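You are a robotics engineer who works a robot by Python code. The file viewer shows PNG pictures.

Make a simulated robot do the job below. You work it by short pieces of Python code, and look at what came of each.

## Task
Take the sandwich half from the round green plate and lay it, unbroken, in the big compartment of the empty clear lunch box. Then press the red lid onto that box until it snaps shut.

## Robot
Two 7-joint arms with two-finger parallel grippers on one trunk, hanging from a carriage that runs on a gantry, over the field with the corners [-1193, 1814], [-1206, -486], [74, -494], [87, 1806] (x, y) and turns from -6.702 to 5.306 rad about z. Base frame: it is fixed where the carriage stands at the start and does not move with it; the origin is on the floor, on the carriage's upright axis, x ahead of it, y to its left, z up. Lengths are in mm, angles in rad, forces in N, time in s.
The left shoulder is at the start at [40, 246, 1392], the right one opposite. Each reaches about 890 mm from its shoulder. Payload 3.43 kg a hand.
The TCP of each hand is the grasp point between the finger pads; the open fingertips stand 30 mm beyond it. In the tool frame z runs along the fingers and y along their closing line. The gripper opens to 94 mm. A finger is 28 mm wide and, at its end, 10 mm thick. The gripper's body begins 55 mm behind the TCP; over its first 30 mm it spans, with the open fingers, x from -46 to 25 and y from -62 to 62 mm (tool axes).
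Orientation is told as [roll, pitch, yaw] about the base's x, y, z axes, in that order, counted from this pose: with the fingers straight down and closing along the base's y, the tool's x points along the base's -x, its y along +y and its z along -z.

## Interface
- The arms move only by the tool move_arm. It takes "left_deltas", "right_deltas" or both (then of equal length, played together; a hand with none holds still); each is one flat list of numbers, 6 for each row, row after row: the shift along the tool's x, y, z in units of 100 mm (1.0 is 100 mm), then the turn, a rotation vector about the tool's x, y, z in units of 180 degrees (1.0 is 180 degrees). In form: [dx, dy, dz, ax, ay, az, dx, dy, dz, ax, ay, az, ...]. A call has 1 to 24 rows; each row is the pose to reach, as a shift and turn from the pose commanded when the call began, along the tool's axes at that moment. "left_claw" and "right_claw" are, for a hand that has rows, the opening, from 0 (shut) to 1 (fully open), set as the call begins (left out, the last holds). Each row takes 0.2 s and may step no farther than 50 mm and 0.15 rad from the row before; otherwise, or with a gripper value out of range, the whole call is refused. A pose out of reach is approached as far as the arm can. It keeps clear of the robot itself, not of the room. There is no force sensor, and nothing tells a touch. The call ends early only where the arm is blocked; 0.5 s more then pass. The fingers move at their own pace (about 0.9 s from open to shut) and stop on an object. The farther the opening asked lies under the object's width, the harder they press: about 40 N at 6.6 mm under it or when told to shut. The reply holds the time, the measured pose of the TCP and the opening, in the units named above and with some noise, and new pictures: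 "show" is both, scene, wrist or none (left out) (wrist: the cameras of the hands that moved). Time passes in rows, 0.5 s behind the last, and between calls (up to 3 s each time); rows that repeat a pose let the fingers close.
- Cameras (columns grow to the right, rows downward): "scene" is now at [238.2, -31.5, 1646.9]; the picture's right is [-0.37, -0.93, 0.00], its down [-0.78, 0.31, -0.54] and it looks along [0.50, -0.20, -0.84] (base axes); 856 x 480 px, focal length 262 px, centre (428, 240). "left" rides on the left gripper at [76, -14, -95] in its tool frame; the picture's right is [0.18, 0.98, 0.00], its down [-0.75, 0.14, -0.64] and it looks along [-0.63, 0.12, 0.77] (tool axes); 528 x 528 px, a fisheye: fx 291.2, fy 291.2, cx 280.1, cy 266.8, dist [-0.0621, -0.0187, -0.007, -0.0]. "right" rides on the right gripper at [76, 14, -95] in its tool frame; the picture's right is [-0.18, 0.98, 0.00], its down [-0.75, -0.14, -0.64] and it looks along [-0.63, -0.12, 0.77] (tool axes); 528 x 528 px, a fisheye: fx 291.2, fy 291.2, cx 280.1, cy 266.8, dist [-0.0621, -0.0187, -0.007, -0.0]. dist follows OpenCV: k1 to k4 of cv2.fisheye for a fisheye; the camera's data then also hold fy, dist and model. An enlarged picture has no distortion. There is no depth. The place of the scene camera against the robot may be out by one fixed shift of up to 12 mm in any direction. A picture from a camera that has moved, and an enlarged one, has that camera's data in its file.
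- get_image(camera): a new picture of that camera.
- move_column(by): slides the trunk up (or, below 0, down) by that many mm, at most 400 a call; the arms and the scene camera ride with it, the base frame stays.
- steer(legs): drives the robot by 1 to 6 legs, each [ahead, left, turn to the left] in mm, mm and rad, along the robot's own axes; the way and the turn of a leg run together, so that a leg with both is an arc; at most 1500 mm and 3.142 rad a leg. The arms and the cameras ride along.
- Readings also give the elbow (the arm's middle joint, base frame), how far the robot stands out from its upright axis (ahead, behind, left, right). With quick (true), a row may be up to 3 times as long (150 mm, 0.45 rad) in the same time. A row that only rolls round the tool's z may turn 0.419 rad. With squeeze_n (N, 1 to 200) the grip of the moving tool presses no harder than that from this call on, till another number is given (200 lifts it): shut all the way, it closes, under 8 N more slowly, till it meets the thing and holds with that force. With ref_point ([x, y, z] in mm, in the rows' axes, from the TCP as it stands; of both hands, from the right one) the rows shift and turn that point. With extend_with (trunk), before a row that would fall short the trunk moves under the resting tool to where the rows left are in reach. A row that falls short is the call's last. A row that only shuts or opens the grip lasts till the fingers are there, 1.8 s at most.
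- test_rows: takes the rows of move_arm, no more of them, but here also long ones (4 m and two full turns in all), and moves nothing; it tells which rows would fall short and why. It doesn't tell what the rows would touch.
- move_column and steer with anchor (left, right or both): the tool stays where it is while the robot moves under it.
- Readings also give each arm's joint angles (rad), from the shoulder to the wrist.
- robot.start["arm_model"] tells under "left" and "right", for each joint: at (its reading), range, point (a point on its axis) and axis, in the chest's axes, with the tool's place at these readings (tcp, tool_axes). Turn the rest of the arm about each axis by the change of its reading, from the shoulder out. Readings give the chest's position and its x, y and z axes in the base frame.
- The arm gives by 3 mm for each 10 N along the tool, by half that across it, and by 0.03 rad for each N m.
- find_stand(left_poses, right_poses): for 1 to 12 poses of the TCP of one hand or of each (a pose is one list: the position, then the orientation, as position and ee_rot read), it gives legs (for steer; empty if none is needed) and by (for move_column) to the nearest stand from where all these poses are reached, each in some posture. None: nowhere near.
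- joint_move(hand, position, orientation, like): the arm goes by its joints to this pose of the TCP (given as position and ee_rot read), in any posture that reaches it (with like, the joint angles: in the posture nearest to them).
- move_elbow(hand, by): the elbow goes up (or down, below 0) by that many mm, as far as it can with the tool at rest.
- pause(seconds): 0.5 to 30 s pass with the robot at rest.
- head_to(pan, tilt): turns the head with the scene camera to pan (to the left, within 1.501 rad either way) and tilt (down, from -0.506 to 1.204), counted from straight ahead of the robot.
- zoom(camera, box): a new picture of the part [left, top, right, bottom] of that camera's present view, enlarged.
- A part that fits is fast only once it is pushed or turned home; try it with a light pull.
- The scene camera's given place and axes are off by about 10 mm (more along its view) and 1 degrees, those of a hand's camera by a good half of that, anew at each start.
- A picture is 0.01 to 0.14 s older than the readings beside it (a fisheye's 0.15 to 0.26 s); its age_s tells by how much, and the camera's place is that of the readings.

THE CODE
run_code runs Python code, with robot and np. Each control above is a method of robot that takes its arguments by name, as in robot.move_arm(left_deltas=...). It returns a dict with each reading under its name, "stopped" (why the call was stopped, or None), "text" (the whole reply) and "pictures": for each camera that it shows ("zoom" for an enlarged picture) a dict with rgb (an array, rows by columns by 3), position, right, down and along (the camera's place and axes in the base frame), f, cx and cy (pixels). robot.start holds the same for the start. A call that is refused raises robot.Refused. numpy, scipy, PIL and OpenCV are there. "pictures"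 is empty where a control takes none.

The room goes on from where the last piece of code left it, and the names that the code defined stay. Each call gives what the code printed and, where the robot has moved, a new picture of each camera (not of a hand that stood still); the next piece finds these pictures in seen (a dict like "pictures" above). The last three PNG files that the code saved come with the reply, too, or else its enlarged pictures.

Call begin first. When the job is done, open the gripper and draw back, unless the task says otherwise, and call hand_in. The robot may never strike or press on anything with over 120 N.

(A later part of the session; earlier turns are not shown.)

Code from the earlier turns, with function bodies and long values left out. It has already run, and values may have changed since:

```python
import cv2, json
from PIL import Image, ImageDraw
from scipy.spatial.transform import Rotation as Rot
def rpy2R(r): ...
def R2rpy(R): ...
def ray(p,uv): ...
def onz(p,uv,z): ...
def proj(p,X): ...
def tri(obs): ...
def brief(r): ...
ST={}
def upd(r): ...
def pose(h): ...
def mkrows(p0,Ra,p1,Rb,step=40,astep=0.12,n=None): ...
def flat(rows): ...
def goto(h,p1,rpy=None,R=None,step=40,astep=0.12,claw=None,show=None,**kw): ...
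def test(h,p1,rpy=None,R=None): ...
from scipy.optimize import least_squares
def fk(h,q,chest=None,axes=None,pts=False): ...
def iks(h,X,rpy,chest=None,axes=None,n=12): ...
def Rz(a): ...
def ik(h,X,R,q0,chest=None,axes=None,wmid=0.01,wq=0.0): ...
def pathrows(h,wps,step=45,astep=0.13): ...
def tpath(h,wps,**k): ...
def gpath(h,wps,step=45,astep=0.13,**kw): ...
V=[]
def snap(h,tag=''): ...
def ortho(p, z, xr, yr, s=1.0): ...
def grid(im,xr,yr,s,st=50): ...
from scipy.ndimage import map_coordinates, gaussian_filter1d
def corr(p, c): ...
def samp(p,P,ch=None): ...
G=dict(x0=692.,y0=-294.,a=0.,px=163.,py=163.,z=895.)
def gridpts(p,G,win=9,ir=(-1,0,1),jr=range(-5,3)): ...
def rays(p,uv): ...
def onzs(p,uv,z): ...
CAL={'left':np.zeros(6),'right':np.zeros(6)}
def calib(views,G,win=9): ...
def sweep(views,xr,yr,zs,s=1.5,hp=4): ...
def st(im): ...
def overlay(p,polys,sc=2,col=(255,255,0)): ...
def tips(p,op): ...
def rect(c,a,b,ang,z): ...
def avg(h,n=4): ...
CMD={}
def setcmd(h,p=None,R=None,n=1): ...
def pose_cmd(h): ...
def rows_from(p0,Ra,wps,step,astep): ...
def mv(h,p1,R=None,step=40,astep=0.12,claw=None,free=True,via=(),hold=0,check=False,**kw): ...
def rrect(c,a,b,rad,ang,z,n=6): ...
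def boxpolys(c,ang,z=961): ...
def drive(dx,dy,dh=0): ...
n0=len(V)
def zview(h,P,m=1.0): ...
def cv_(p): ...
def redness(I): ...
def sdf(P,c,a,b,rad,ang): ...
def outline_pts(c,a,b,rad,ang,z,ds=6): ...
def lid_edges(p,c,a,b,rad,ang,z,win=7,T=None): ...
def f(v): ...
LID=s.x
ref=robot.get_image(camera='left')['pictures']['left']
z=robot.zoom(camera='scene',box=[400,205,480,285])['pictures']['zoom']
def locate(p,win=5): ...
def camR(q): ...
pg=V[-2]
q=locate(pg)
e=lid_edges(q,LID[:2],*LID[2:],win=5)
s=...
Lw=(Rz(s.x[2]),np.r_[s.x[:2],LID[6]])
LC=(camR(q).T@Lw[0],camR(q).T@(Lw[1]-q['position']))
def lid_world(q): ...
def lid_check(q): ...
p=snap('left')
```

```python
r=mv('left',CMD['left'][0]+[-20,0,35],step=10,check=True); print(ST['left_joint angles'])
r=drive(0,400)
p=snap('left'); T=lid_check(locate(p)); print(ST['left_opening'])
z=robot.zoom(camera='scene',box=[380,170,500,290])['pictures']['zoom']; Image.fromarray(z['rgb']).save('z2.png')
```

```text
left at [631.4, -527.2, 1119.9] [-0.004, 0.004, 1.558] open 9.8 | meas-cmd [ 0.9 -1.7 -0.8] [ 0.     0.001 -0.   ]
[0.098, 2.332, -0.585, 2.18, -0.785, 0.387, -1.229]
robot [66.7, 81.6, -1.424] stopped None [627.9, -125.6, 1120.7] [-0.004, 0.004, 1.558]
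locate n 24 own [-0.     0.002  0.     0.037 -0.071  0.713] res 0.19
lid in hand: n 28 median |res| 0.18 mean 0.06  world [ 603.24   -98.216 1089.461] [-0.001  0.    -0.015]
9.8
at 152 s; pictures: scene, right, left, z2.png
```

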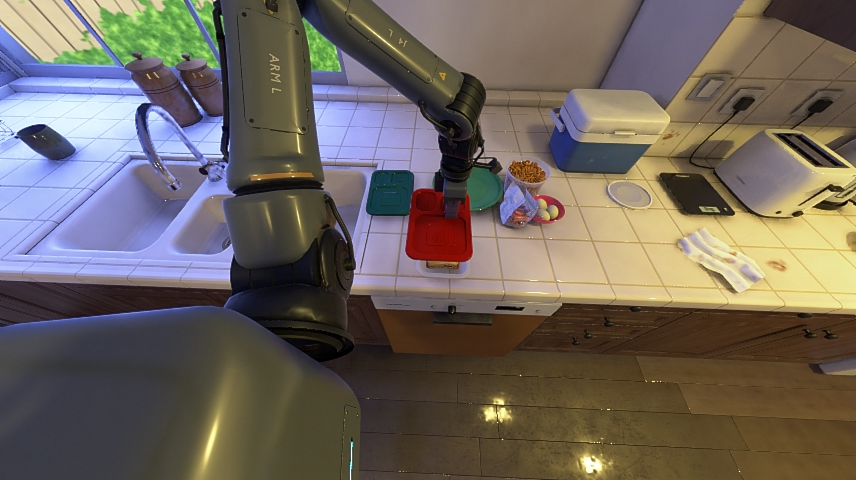

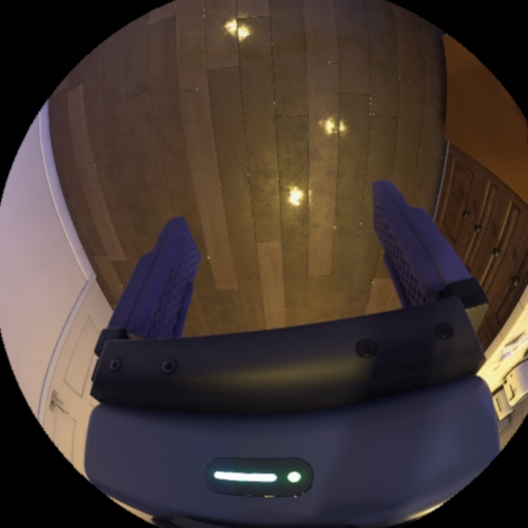

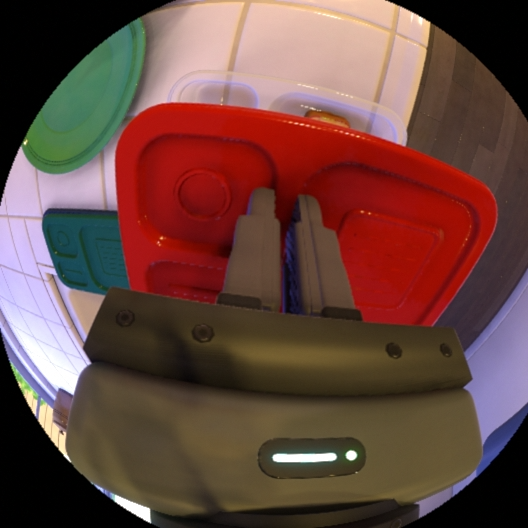

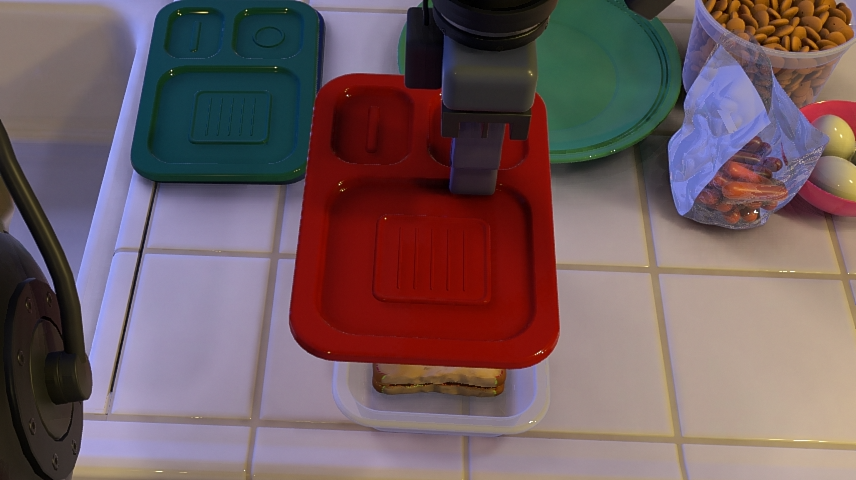

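```python
for i in range(13,n0): print(i,V[i]['tcp'],V[i]['rpy'])
bv=[locate(V[i]) for i in (14,15,16,18)]+[cv_(V[-1])]
xr=(495,760); yr=(-210,-20); s=3
def drawo(im,polys,xr,yr,s,col=(0,255,0)):
    im=im.copy()
    for P in polys:
        P=np.array(P); uv=np.c_[(yr[1]-P[:,1])*s,(xr[1]-P[:,0])*s]
        for u in uv: cv2.circle(im,(int(round(u[0])),int(round(u[1]))),1,col,-1)
    return im
def st2(im,lo=110,hi=235): return np.clip((im.astype(float)-lo)/(hi-lo)*255,0,255).astype(np.uint8)
ol=[outline_pts((626,-114.8),232,155,32,-0.015,961,ds=10)[0]]
Image.fromarray(np.hstack([grid(drawo(st2(ortho(q,961,xr,yr,s),70),ol,xr,yr,s),xr,yr,s,20) for q in (bv[0],bv[3],bv[4])])).save('box.png')
```

```text
13 [ 914.8 -204.   996.6] [-0.003  0.002  3.101]
14 [ 592.2 -186.5 1015.5] [-0.001  0.    -1.579]
15 [ 584.5 -113.4 1016. ] [ 0.001 -0.001 -1.587]
16 [ 583.8 -115.3  976.2] [ 0.001 -0.001 -1.587]
17 [ 584.5 -113.7  949.1] [ 0.001 -0.001 -1.587]
18 [ 585.1 -114.8 1009.2] [ 0.001  0.001 -1.587]
locate n 24 own [-0.001  0.001  0.     0.306 -0.1   -0.057] res 0.28
locate n 23 own [-0.001 -0.001 -0.001 -0.911  0.379 -0.08 ] res 0.30
locate n 10 own [-0.     0.     0.     0.171  0.401 -0.181] res 0.06
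locate n 18 own [-0.    -0.     0.    -0.615  0.027 -0.456] res 0.19
at 152 s; pictures: box.png
```

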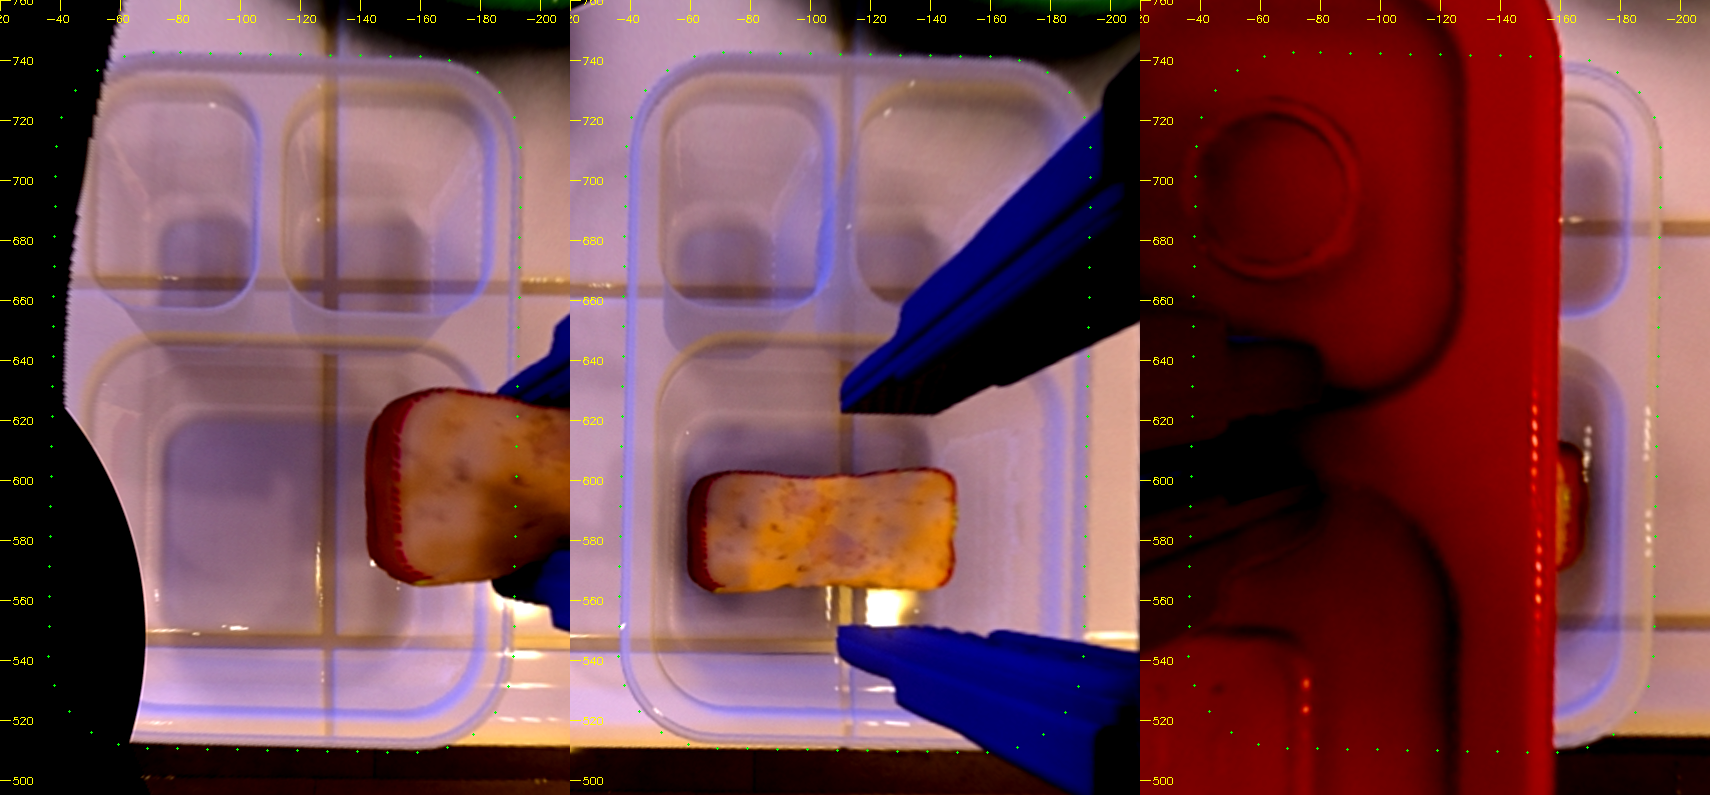

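```python
def box_edges(q,c,a,b,rad,ang,z,win=3.0):
    Q,N=outline_pts(c,a,b,rad,ang,z,ds=5); offs=np.arange(-win-2,win+2.01,0.25); out=[]
    for x,n in zip(Q,N):
        t=np.array([-n[1],n[0],0])
        I=samp(q,x+offs[:,None,None]*n+np.arange(-2,2.1,1)[None,:,None]*t).mean(1)
        if I[:20].min()<85 or I[-10:].min()<20: continue
        f=np.log(I[:,2]+3)-0.5*np.log(I[:,0]+3)
        g=-np.gradient(gaussian_filter1d(f,2)); g[:8]=0; g[-8:]=0; k=g.argmax()
        if g[k]<0.004 or k<=8 or k>=len(g)-9: continue
        out.append(proj(q,x+offs[k]*n)[0])
    return np.array(out).reshape(-1,2)
def fitbox(views,v0,fix=()):
    v0=np.array(v0,float); idx=[i for i in range(7) if i not in fix]
    for it in range(2):
        E=[box_edges(q,v0[:2],*v0[2:]) for q in views]
        def f(w):
            v=v0.copy(); v[idx]=w
            return np.concatenate([sdf(onzs(p,e,v[6]),v[:2],v[2],v[3],v[4],v[5]) for p,e in zip(views,E) if len(e)])
        s=least_squares(f,v0[idx],loss='soft_l1',f_scale=0.3); v0[idx]=s.x
    print([len(e) for e in E],np.round(v0,4).tolist(),'res %.2f'%np.median(np.abs(s.fun))); return v0
B0=fitbox([cv_(V[i]) for i in (0,3,4,5,6,7,8,9,10,11,12)],[635,-187,231,155,32,-0.005,961])
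B1=fitbox(bv[:4],[626,-115,*B0[2:5],-0.018,B0[6]],fix=(2,3,4,6))
B2=fitbox(bv[:4],B1)
B3=fitbox(bv[4:],B1,fix=(2,3,4,6))
```

```text
[107, 111, 85, 91, 114, 93, 113, 81, 74, 115, 46] [634.9124, -185.9649, 230.4545, 154.0122, 32.9793, -0.0096, 962.2471] res 0.40
[45, 101, 45, 100] [625.9406, -114.8383, 230.4545, 154.0122, 32.9793, -0.0194, 962.2471] res 0.28
[48, 99, 43, 86] [625.2704, -113.9323, 229.4753, 151.753, 31.3563, -0.0206, 963.58] res 0.23
[39] [625.3025, -112.7775, 230.4545, 154.0122, 32.9793, -0.0012, 962.2471] res 0.56
at 152 s; pictures: none, as the robot has not moved
```

```python
BOX=np.array([625.8,-115.0]); BA=-0.021
def lid_to(T,z,step=8,free=True,gain=1.0,**kw):
    dR=Rot.from_rotvec(gain*Rot.from_matrix(Rz(BA)@T[0].T).as_rotvec()).as_matrix()
    p0,Ra=pose_cmd('left'); tgt=np.r_[T[1][:2]+gain*(BOX-T[1][:2]),z]
    return mv('left',tgt+dR@(p0-T[1]),dR@Ra,step=step,free=free,**kw)
def look():
    p=snap('left'); q=locate(p); T=lid_check(q); print('   err xy',T[1][:2]-BOX,'open',ST['left_opening']); return q,T
r=lid_to(T,1030,step=10,check=True); q,T=look()
r=lid_to(T,990,step=8,check=True); q,T=look()
xr=(495,760); yr=(-230,-130); s=4
ol=[outline_pts(BOX,230.5,154,33,BA,962,ds=10)[0]]
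Image.fromarray(grid(drawo(st2(ortho(q,962,xr,yr,s),70),ol,xr,yr,s),xr,yr,s,20)).save('box.png')
z=robot.zoom(camera='scene',box=[400,200,490,290])['pictures']['zoom']; Image.fromarray(z['rgb']).save('z2.png')
```

```text
left at [651.1, -143.4, 1059.6] [-0.004, 0.004, 1.558] open 9.8 | meas-cmd [ 0.8 -0.9 -1.6] [-0.001  0.     0.006]
locate n 21 own [-0.001  0.001 -0.    -0.529  0.408  1.263] res 0.23
lid in hand: n 38 median |res| 0.18 mean 0.04  world [ 625.579 -115.737 1029.748] [ 0.001 -0.001 -0.015]
   err xy [-0.221 -0.737] open 9.8
left at [650.3, -141.5, 1020.2] [0.001, 0.003, 1.55] open 9.8 | meas-cmd [-0.5  0.9 -0.5] [0.002 0.004 0.001]
locate n 19 own [-0.001  0.     0.    -0.538  0.046  1.498] res 0.16
lid in hand: n 47 median |res| 0.19 mean 0.07  world [ 625.401 -113.521  990.273] [ 0.002 -0.    -0.024]
   err xy [-0.399  1.479] open 9.8
at 156 s; pictures: scene, left, box.png, z2.png
```

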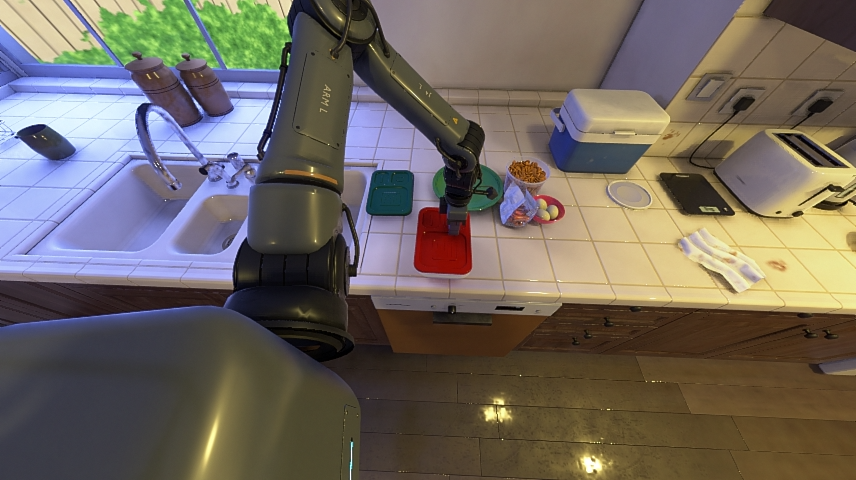

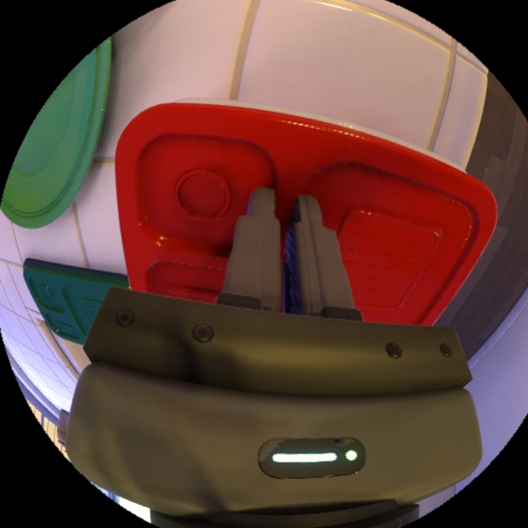

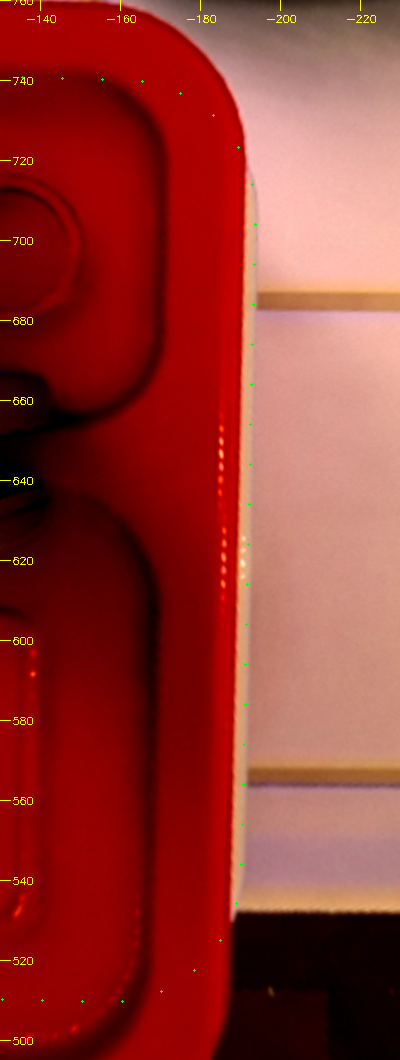

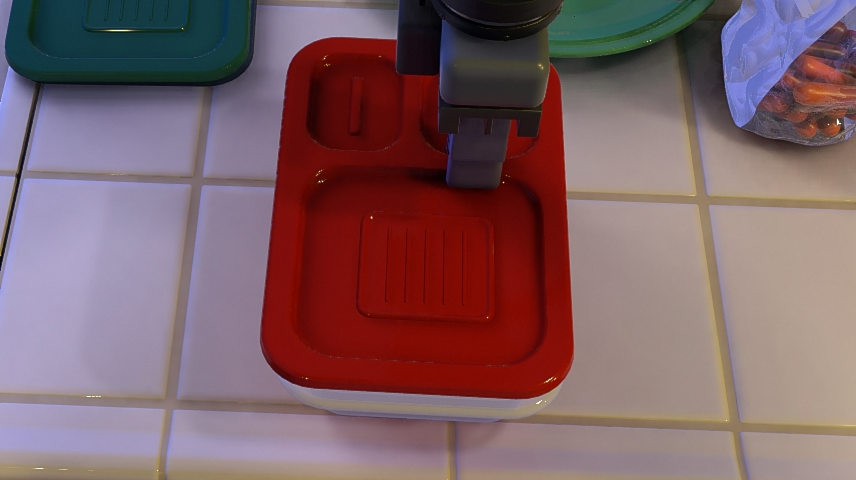

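```python
BOX=np.array([625.8,-115.3])
r=lid_to(T,976,step=5); q,T=look()
r=lid_to(T,970,step=3,gain=0.8); q,T=look()
z=robot.zoom(camera='scene',box=[400,200,490,290])['pictures']['zoom']; Image.fromarray(z['rgb']).save('z2.png')
```

```text
left at [649.5, -143.2, 1005.6] [0.001, 0.003, 1.55] open 9.8 | meas-cmd [-1.6  0.5 -0.7] [ 0.003  0.003 -0.002]
locate n 17 own [ 0.     0.001  0.    -0.21   0.139  0.158] res 0.11
lid in hand: n 51 median |res| 0.26 mean 0.10  world [ 625.511 -114.998  975.214] [-0.002 -0.    -0.025]
   err xy [-0.289  0.302] open 9.8
left at [651.2, -143.5, 1001.8] [0.0, 0.005, 1.551] open 9.8 | meas-cmd [0.2 0.3 0.9] [-0.001  0.001 -0.004]
locate n 20 own [ 0.001  0.001  0.    -0.187 -0.937  1.336] res 0.12
lid in hand: n 51 median |res| 0.22 mean 0.09  world [ 626.79  -115.617  970.404] [ 0.001  0.001 -0.024]
   err xy [ 0.99  -0.317] open 9.8
at 159 s; pictures: scene, left, z2.png
```

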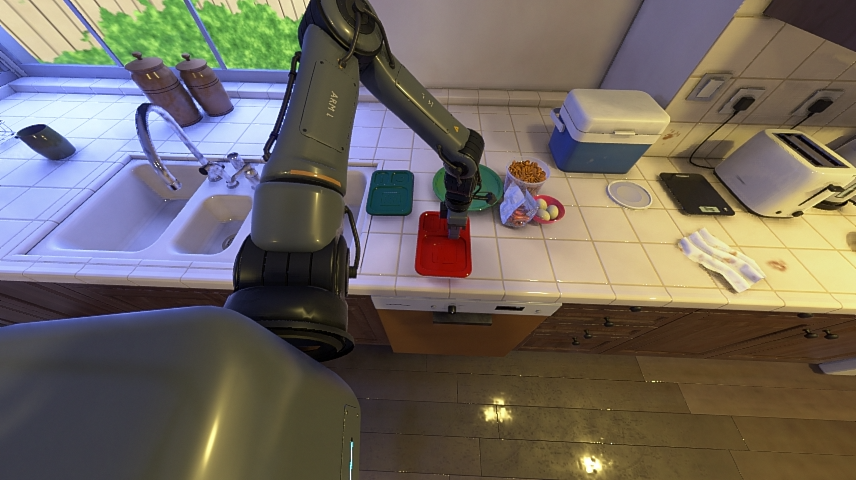

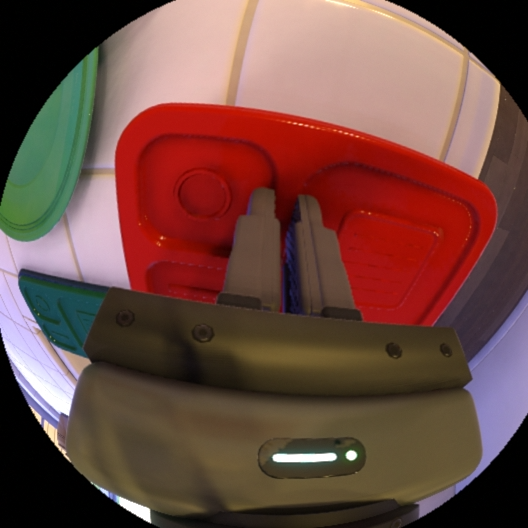

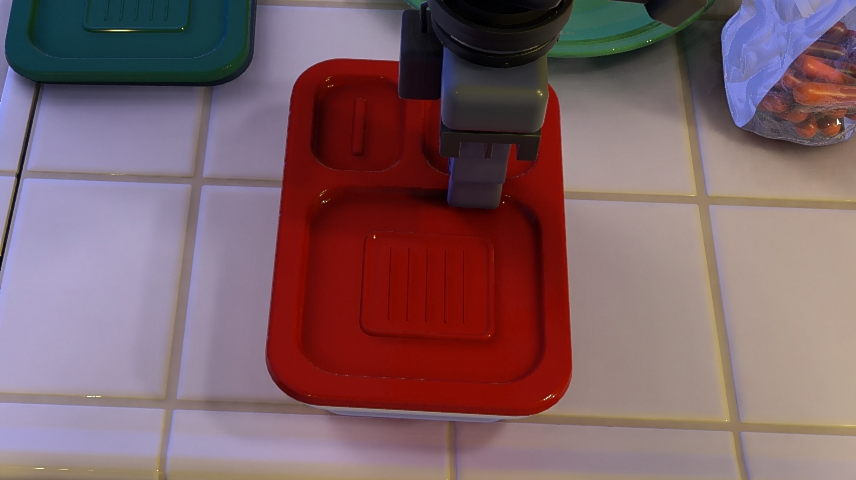

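```python
p0,Ra=pose_cmd('left'); p0=p0+[-0.8,0.1,0]; Ra=Rz(0.002)@Ra
zs0=T[1][2]
for k in range(1,9):
    r=mv('left',p0+[0,0,-2*k],Ra,step=2,free=False); q,T=look()
    lag=T[1][2]-(zs0-2*k); print('   lag %.1f'%lag)
    if lag>2.2: break
z=robot.zoom(camera='scene',box=[400,200,490,290])['pictures']['zoom']; Image.fromarray(z['rgb']).save('z2.png')
```

```text
left at [651.2, -144.2, 999.1] [-0.005, 0.004, 1.548] open 9.8 | meas-cmd [ 0.9 -0.6  0.1] [-0.    -0.004 -0.008]
locate n 24 own [ 0.    -0.001 -0.    -0.317 -0.569  1.304] res 0.13
lid in hand: n 52 median |res| 0.22 mean 0.10  world [ 626.876 -116.261  968.342] [-0.001 -0.001 -0.024]
   err xy [ 1.076 -0.961] open 9.8
   lag -0.1
left at [649.5, -144.6, 997.1] [-0.003, 0.004, 1.548] open 9.8 | meas-cmd [-0.8 -1.   0.1] [ 0.    -0.002 -0.008]
locate n 21 own [-0.     0.001 -0.     0.262 -0.162  1.121] res 0.13
lid in hand: n 52 median |res| 0.19 mean 0.07  world [ 625.825 -116.483  966.222] [-0.    -0.    -0.024]
   err xy [ 0.025 -1.183] open 9.8
   lag -0.2
left at [650.7, -143.7, 994.2] [-0.003, 0.004, 1.548] open 9.8 | meas-cmd [ 0.4 -0.1 -0.8] [ 0.    -0.002 -0.008]
locate n 20 own [ 0.001  0.    -0.001 -1.087 -0.281  0.471] res 0.17
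lid in hand: n 52 median |res| 0.20 mean 0.07  world [ 625.481 -115.476  963.97 ] [-0.    -0.002 -0.024]
   err xy [-0.319 -0.176] open 9.8
   lag -0.4
left at [649.5, -144.7, 993.3] [-0.001, 0.004, 1.548] open 9.8 | meas-cmd [-0.8 -1.1  0.3] [ 0.    -0.    -0.008]
locate n 20 own [ 0.001  0.    -0.    -0.431 -0.634  0.179] res 0.11
lid in hand: n 52 median |res| 0.22 mean -0.02  world [ 625.513 -115.761  963.777] [ 0.     0.002 -0.024]
   err xy [-0.287 -0.461] open 9.8
   lag 1.4
left at [649.9, -144.9, 993.3] [-0.001, 0.004, 1.548] open 9.8 | meas-cmd [-0.4 -1.3  2.3] [ 0.    -0.    -0.008]
locate n 20 own [ 0.001  0.    -0.    -0.402 -0.649  0.173] res 0.10
lid in hand: n 52 median |res| 0.22 mean -0.02  world [ 625.915 -115.891  963.768] [ 0.001  0.003 -0.025]
   err xy [ 0.115 -0.591] open 9.8
   lag 3.4
at 164 s; pictures: scene, left, z2.png
```

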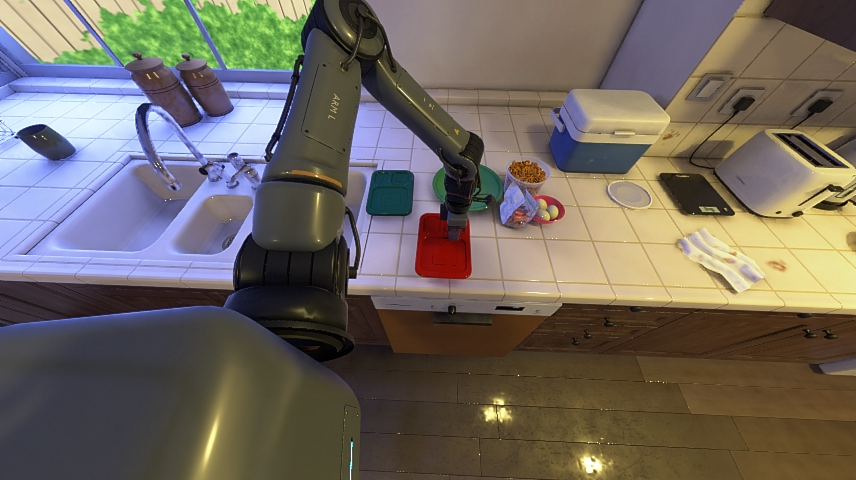

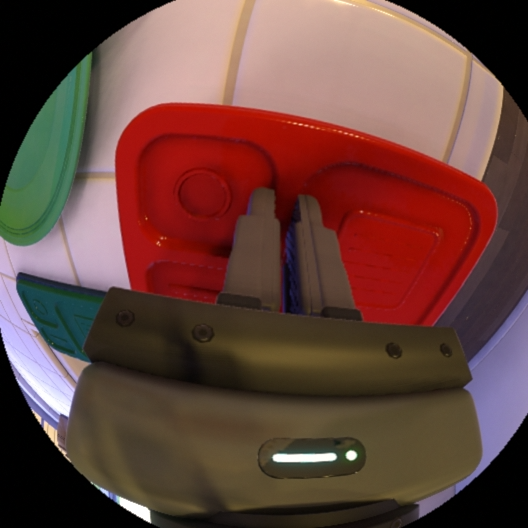

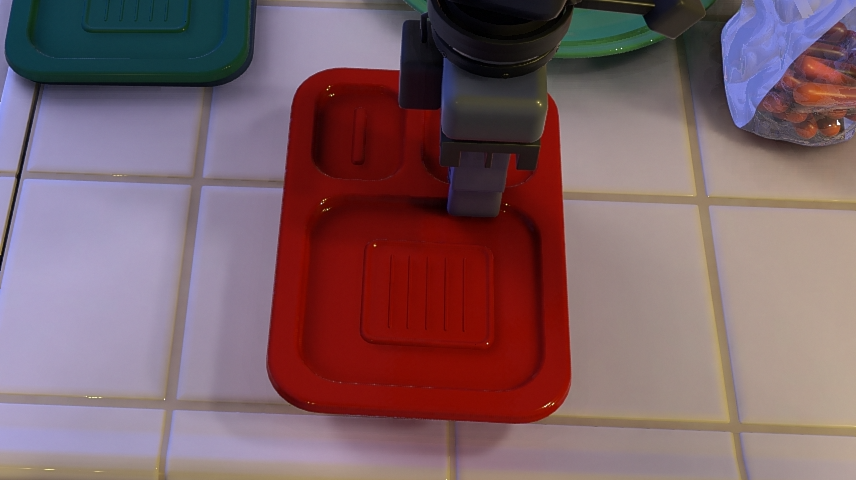

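```python
p1=pose_cmd('left')[0]
r=mv('left',p1+[0,0,2.5],step=2,free=False)
r=mv('left',p1+[0,0,2.5],claw=22/94,hold=4,free=False)
r=mv('left',p1+[0,0,45],step=6,free=False)
def fitlid(views,v0=None,fix=()):
    v0=np.array([*BOX,BA,963.,0,0] if v0 is None else v0,float); idx=[i for i in range(6) if i not in fix]
    def TT(v): return Rot.from_euler('xyz',[v[4],v[5],v[2]]).as_matrix(),np.r_[v[:2],v[3]]
    for it in range(2):
        E=[lid_edges(q,(0,0),LID[2],LID[3],LID[4],0,0,win=5,T=TT(v0)) for q in views]
        def f(w):
            v=v0.copy(); v[idx]=w; T=TT(v); out=[]
            for q,e in zip(views,E):
                if not len(e): continue
                d=rays(q,e)@T[0]; o=T[0].T@(q['position']-T[1]); out.append(sdf(o+d*(-o[2]/d[:,2:3]),(0,0),LID[2],LID[3],LID[4],0))
            return np.concatenate(out)
        s=least_squares(f,v0[idx],loss='soft_l1',f_scale=0.3); v0[idx]=s.x
    print([len(e) for e in E],'lid x,y,ang,z,rx,ry',np.round(v0,4).tolist(),'res %.2f'%np.median(np.abs(s.fun))); return v0
q=locate(snap('left')); v=fitlid([q],fix=(4,5))
z=robot.zoom(camera='scene',box=[400,200,490,290])['pictures']['zoom']; Image.fromarray(z['rgb']).save('z2.png'); Zrest=z
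```

```text
left at [649.9, -144.9, 993.3] [-0.001, 0.004, 1.548] open 9.8 | meas-cmd [-0.4 -1.3 -0.2] [ 0.    -0.    -0.008]
left at [650.0, -144.8, 993.4] [0.001, 0.005, 1.558] open 22.1 | meas-cmd [-0.3 -1.2 -0.1] [-0.001  0.002  0.002]
left at [652.0, -144.4, 1036.3] [0.001, 0.005, 1.558] open 22.1 | meas-cmd [ 1.7 -0.8  0.3] [-0.001  0.002  0.002]
locate n 19 own [-0.     0.     0.    -0.478  0.411 -0.143] res 0.20
[69] lid x,y,ang,z,rx,ry [625.3008, -115.8571, -0.0172, 964.6829, 0.0, 0.0] res 0.07
at 169 s; pictures: scene, left, z2.png
```

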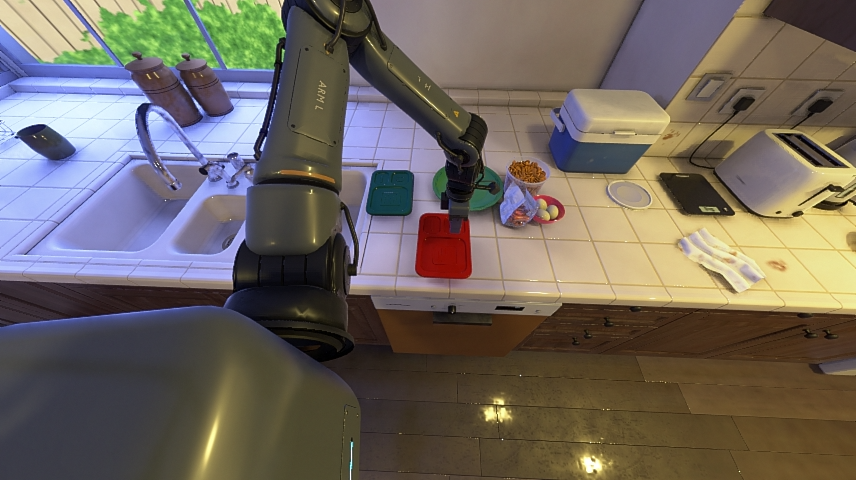

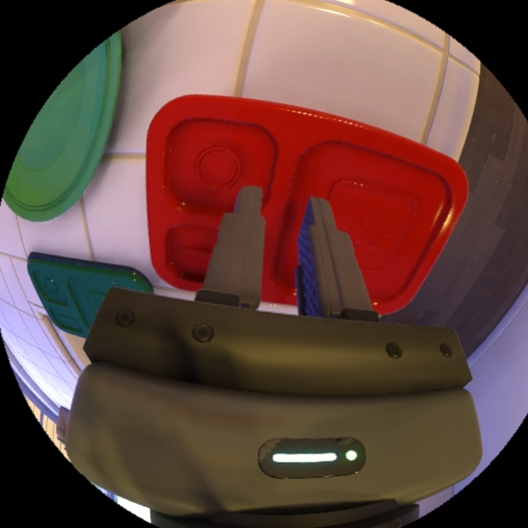

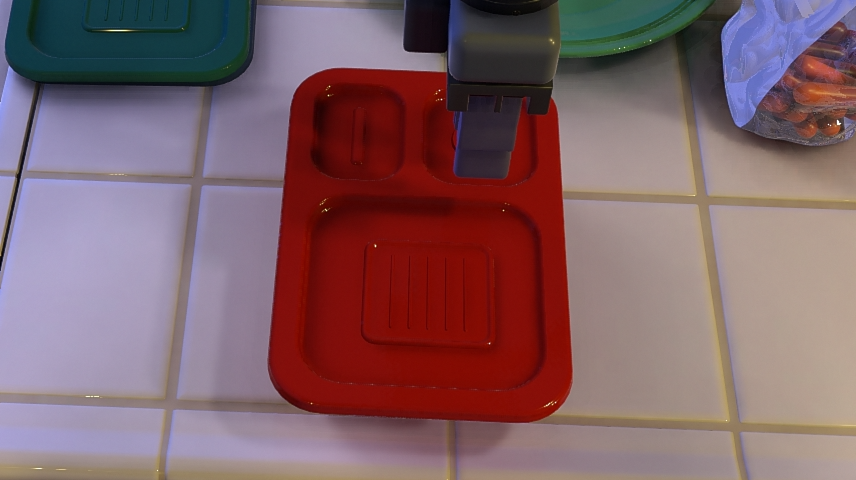

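```python
PR=rpy2R([0,0,np.pi/2-0.018])
r=mv('left',[631,-115.7,1010],PR,claw=0,hold=3,step=8)
r=mv('left',[631,-115.7,998],PR,step=4)
def pstep(xy,zc):
    r=mv('left',[*xy,zc],PR,step=1.5,free=False)
    q=locate(snap('left')); v=fitlid([q],fix=(4,5)); print('   cmd',zc,'cam z %.2f'%q['position'][2],'give %.1f'%(ST['left_position'][2]-zc)); return r,v
for zc in (994,991,988,985,982):
    r,v=pstep((631,-115.7),zc)
    if r['stopped']: break
z=robot.zoom(camera='scene',box=[400,200,490,290])['pictures']['zoom']; Image.fromarray(z['rgb']).save('z2.png')
```

```text
left at [630.9, -115.7, 1009.0] [-0.001, 0.005, 1.558] open 0.1 | meas-cmd [-0.1  0.  -1. ] [-0.005 -0.001  0.005]
left at [631.6, -114.8, 997.9] [0.002, 0.0, 1.549] open 0.1 | meas-cmd [ 0.6  0.9 -0.1] [ 0.     0.002 -0.004]
left at [631.6, -116.3, 993.1] [0.0, 0.002, 1.549] open 0.1 | meas-cmd [ 0.6 -0.6 -0.9] [-0.002  0.    -0.004]
locate n 13 own [ 0.     0.     0.001  0.694  0.635 -1.036] res 0.20
[56] lid x,y,ang,z,rx,ry [625.3133, -115.2967, -0.0152, 965.1919, 0.0, 0.0] res 0.08
   cmd 994 cam z 1093.29 give -1.0
left at [630.2, -116.8, 994.1] [0.002, -0.001, 1.549] open 0.1 | meas-cmd [-0.8 -1.1  3.1] [ 0.001  0.002 -0.004]
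locate n 12 own [ 0.     0.    -0.    -0.367 -0.074  0.3  ] res 0.11
[56] lid x,y,ang,z,rx,ry [625.2947, -115.847, -0.0153, 965.4152, 0.0, 0.0] res 0.05
   cmd 991 cam z 1092.72 give 3.1
left at [630.3, -117.0, 994.0] [0.0, -0.001, 1.549] open 0.1 | meas-cmd [-0.7 -1.3  6. ] [ 0.001 -0.    -0.004]
locate n 14 own [ 0.     0.001 -0.001 -0.341 -0.261  0.165] res 0.16
Traceback (most recent call last):
  File "code48", line 9, in <module>
    r,v=pstep((631,-115.7),zc)
        ~~~~~^^^^^^^^^^^^^^^^^
  File "code48", line 7, in pstep
    q=locate(snap('left')); v=fitlid([q],fix=(4,5)); print('   cmd',zc,'cam z %.2f'%q['position'][2],'give %.1f'%(ST['left_position'][2]-zc)); return r,v
                              ~~~~~~^^^^^^^^^^^^^^^
  File "code47", line 17, in fitlid
    s=least_squares(f,v0[idx],loss='soft_l1',f_scale=0.3); v0[idx]=s.x
  File "code47", line 16, in f
    return np.concatenate(out)
           ~~~~~~~~~~~~~~^^^^^
ValueError: need at least one array to concatenate
at 175 s; pictures: scene, left
```

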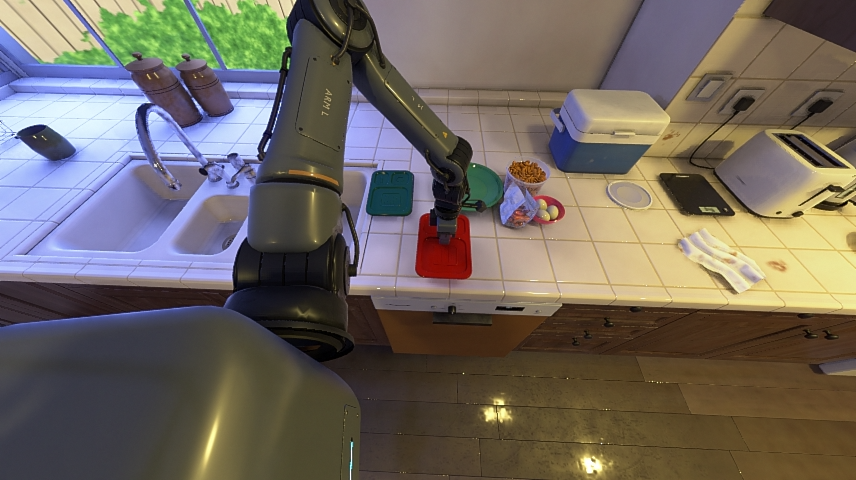

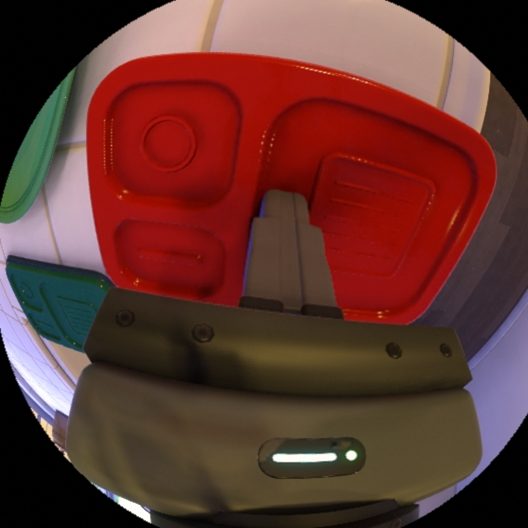

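```python
def pstep(xy,zc):
    r=mv('left',[*xy,zc],PR,step=1.5,free=False)
    q=locate(snap('left')); print('   cmd',zc,'cam z %.2f'%q['position'][2],'give %.1f'%(ST['left_position'][2]-zc),'chest',ST['chest position']); return r,q
for zc in (985,982,979):
    r,q=pstep((631,-115.7),zc)
    if r['stopped'] or ST['left_position'][2]<992: break
z=robot.zoom(camera='scene',box=[400,200,490,290])['pictures']['zoom']; Image.fromarray(z['rgb']).save('z2.png')
```

```text
left at [630.4, -117.1, 993.8] [0.004, -0.001, 1.549] open 0.1 | meas-cmd [-0.6 -1.4  8.8] [ 0.001  0.004 -0.004]
locate n 17 own [ 0.001  0.001 -0.    -0.196 -0.85   0.059] res 0.14
   cmd 985 cam z 1092.51 give 8.8 chest [67.3, 80.1, 1332.7]
left at [630.6, -117.2, 993.7] [0.004, -0.001, 1.549] open 0.1 | meas-cmd [-0.4 -1.5 11.7] [ 0.001  0.004 -0.004]
locate n 14 own [ 0.001  0.001 -0.    -0.044 -0.832  0.094] res 0.12
   cmd 982 cam z 1092.39 give 11.7 chest [65.3, 80.7, 1332.6]
left at [632.6, -117.5, 994.1] [0.003, -0.001, 1.548] open 0.1 | meas-cmd [ 1.6 -1.8 15.1] [ 0.001  0.003 -0.005]
locate n 16 own [ 0.001  0.001 -0.    -0.147 -0.673  0.267] res 0.14
   cmd 979 cam z 1092.27 give 15.1 chest [65.7, 80.7, 1332.6]
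at 179 s; pictures: scene, z2.png
```

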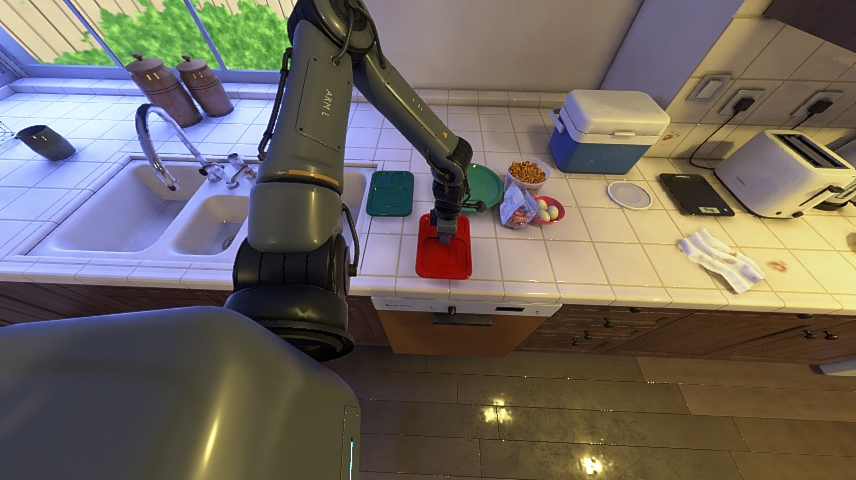

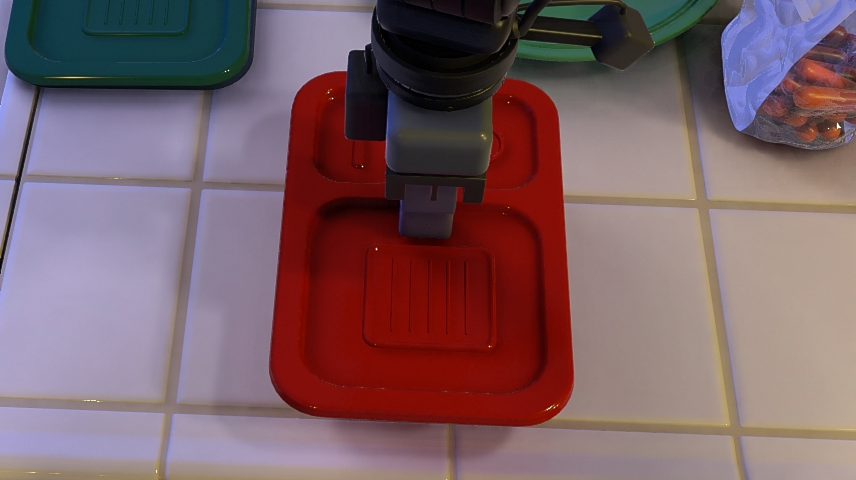

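```python
r=mv('left',[631,-115.7,996],PR,step=3,free=False)
r=mv('left',[631,-115.7,1050],PR,step=15,free=False); print(ST['left_joint angles'])
def Ry(a): return Rot.from_euler('y',a).as_matrix()
def Rx(a): return Rot.from_euler('x',a).as_matrix()
q0=np.array(ST['left_joint angles']); ch=np.array(ST['chest position'])
for dx in (0,-150,-250,-350):
  for dy in (0,-150):
    q=q0.copy(); s=''
    for t in np.linspace(0,1,6):
        X=np.array([631+dx,-115,1050])*(1-t)+np.array([420,-60,945])*t
        q,e,m=ik('left',X,Ry(-1.35*t)@PR,q,ch+[dx,dy,0],wq=0.2); s+=' e%.0f m%.2f'%(e,m)
    print(dx,dy,s,q)
```

```text
left at [630.5, -115.0, 995.7] [-0.003, 0.004, 1.548] open 0.1 | meas-cmd [-0.5  0.7 -0.3] [-0.004 -0.003 -0.005]
left at [631.0, -115.8, 1050.0] [-0.003, 0.004, 1.548] open 0.1 | meas-cmd [ 0.  -0.1  0. ] [-0.004 -0.003 -0.005]
[-0.014, 2.208, -0.646, 2.157, -0.705, 0.222, -1.265]
0 0  e0 m0.35 e0 m0.12 e1 m0.00 e36 m0.00 e102 m0.00 e169 m0.00 [-1.152  2.566  0.446  2.513 -1.346 -0.239  0.147]
0 -150  e0 m0.14 e14 m0.00 e65 m0.00 e52 m0.00 e54 m0.00 e98 m0.00 [ 0.587  1.309 -2.215  2.51   0.001 -2.007 -1.549]
-150 0  e0 m0.35 e0 m0.19 e0 m0.10 e4 m0.00 e59 m0.00 e114 m0.00 [-1.152  2.566  0.067  2.397 -1.27  -0.586  0.02 ]
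-150 -150  e0 m0.14 e0 m0.01 e19 m0.00 e14 m0.00 e0 m0.00 e32 m0.00 [ 0.996  1.466 -2.566  2.337 -0.099 -2.007 -1.523]
-250 0  e0 m0.35 e0 m0.25 e0 m0.19 e0 m0.18 e32 m0.00 e0 m0.00 [-0.576  1.165 -0.208  2.044 -0.884 -2.007 -1.637]
-250 -150  e0 m0.14 e0 m0.07 e0 m0.02 e0 m0.05 e0 m0.17 e0 m0.07 [-0.072  1.573 -1.395  2.157 -0.336 -1.938 -1.408]
-350 0  e0 m0.35 e0 m0.30 e0 m0.29 e0 m0.30 e0 m0.05 e0 m0.25 [-0.388  1.333 -0.365  1.802 -1.219 -1.735 -1.247]
-350 -150  e0 m0.14 e0 m0.13 e0 m0.13 e0 m0.19 e0 m0.33 e0 m0.29 [-0.861  1.749 -0.702  1.974 -0.147 -1.638 -1.444]
at 181 s; pictures: scene, left
```

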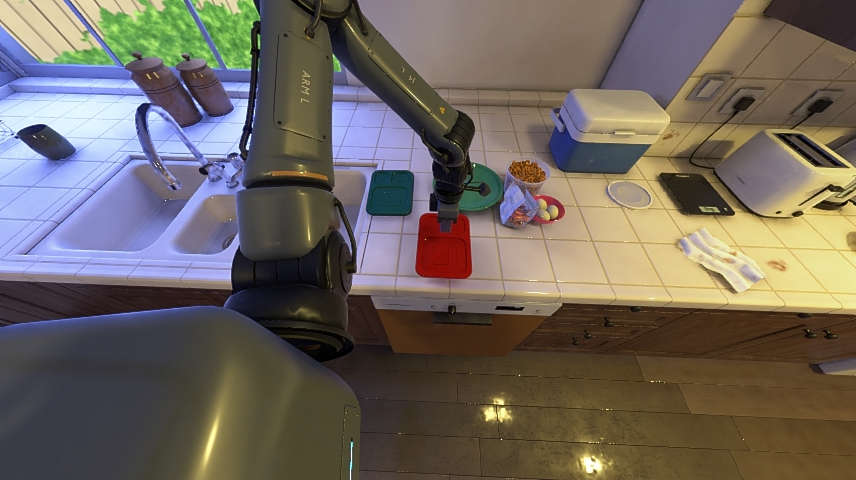

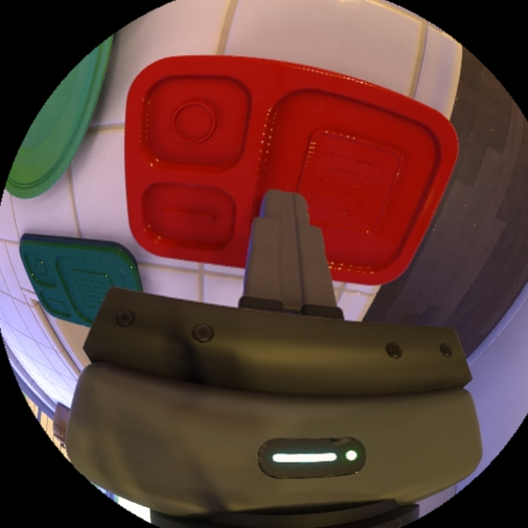

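```python
r=drive(-350,-110)
Image.fromarray(robot.zoom(camera='scene',box=[360,120,460,200])['pictures']['zoom']['rgb']).save('z2.png')
SV=Ry(-1.35)@PR
r=mv('left',[400,-70,1040],SV,step=25,astep=0.1,check=True); print(ST['left_joint angles'])
r=mv('left',[410,-70,945],SV,step=15,check=True); print(ST['left_joint angles'])
p=snap('left'); print(cv_(p)['position'])
```

```text
robot [-280.2, -32.1, -1.426] stopped None [280.6, -227.1, 1050.5] [-0.003, 0.004, 1.55]
left hand would fall short: row 13, 14 (row 13: joint 1, 5 at its end (1 is at the shoulder); short by 14.0 mm and 0.105 rad; another posture of the arm reaches the last pose; with extend_with the robot looks for a place from which the rows are in reach)
Traceback (most recent call last):
  File "code51", line 5, in <module>
    r=mv('left',[400,-70,1040],SV,step=25,astep=0.1,check=True); print(ST['left_joint angles'])
  File "code25", line 22, in mv
    if 'every row is in reach' not in t['text']: print(t['text']); raise RuntimeError('reach')
                                                                   ^^^^^^^^^^^^^^^^^^^^^^^^^^^
RuntimeError: reach
at 184 s; pictures: scene, right, left, z2.png
```

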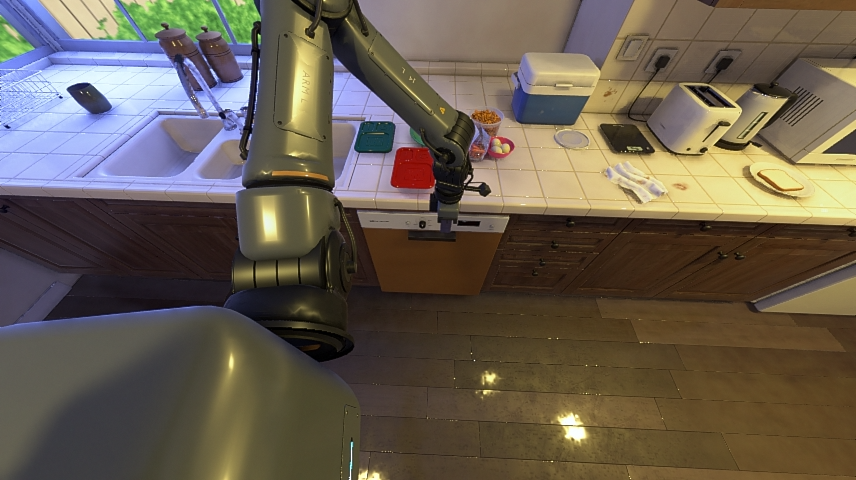

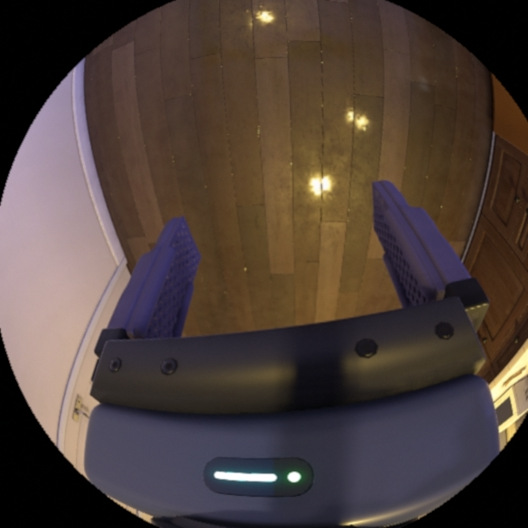

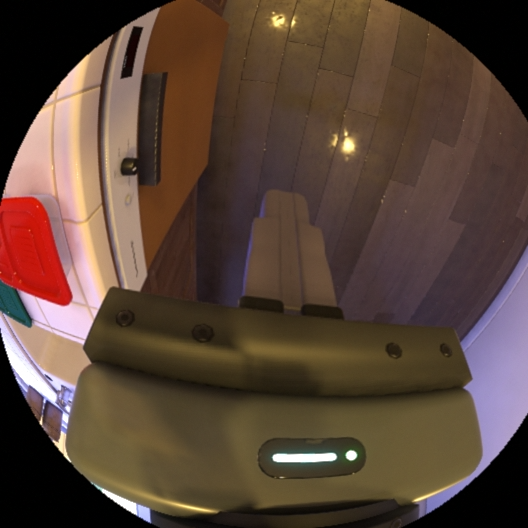

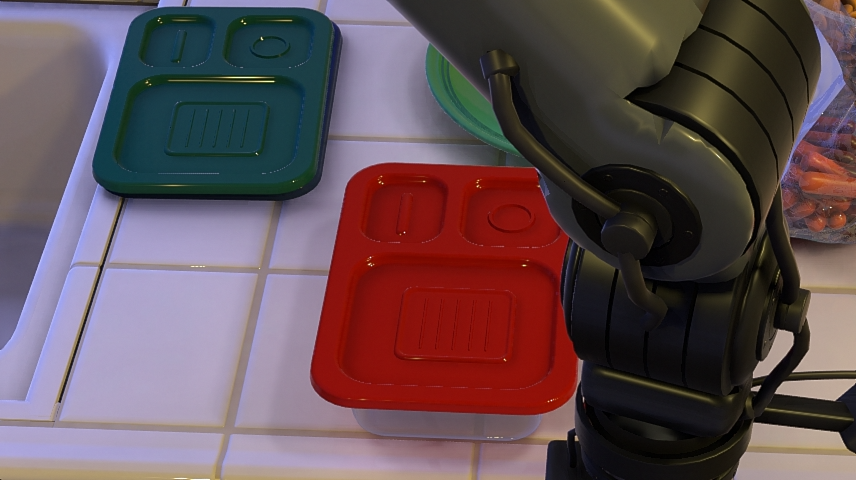

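```python
SV=Ry(-0.95)@PR
r=mv('left',[370,-80,900],SV,via=[([340,-150,980],Ry(-0.4)@PR)],step=25,astep=0.1,check=True); print(ST['left_joint angles'])
p=snap('left'); q=cv_(p); print(q['position'])
def zat(P,w=45,name=None):
    uv=proj(cv_(V[-1]),np.array(P,float))[0]
    z=robot.zoom(camera='left',box=[float(np.clip(v,0,528)) for v in (uv[0]-w,uv[1]-w,uv[0]+w,uv[1]+w)])['pictures']['zoom']; z['hand']='left'; z['parent']=V[-1]; return z
def side(p,x,yr,zr,s):
    ys=np.arange(yr[1],yr[0],-1/s); zs=np.arange(zr[1],zr[0],-1/s); ZZ,YY=np.meshgrid(zs,ys,indexing='ij')
    uv=proj(p,np.stack([np.full(ZZ.size,x),YY.ravel(),ZZ.ravel()],-1)).astype(np.float32).reshape(*ZZ.shape,2)
    return grid(cv2.remap(p['rgb'],uv[...,0]-0.5,uv[...,1]-0.5,cv2.INTER_CUBIC),zr,yr,s,10)
z1=zat([511,-113,950],110); z2=zat([511,-160,955],44); z3=zat([511,-70,955],44)
Image.fromarray(np.vstack([side(cv_(z),510,(-205,-25),(905,980),8) for z in (z1,z2,z3)])).save('side0.png')
```

```text
left at [369.9, -80.4, 900.7] [-0.95, -0.018, 1.561] open 0.1 | meas-cmd [-0.1 -0.4  0.7] [ 0.003 -0.     0.001]
[-0.347, 1.717, -0.935, 2.065, -0.431, -1.283, -1.44]
[ 296.78  -154.834  968.603]
at 187 s; pictures: scene, left, side0.png
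```

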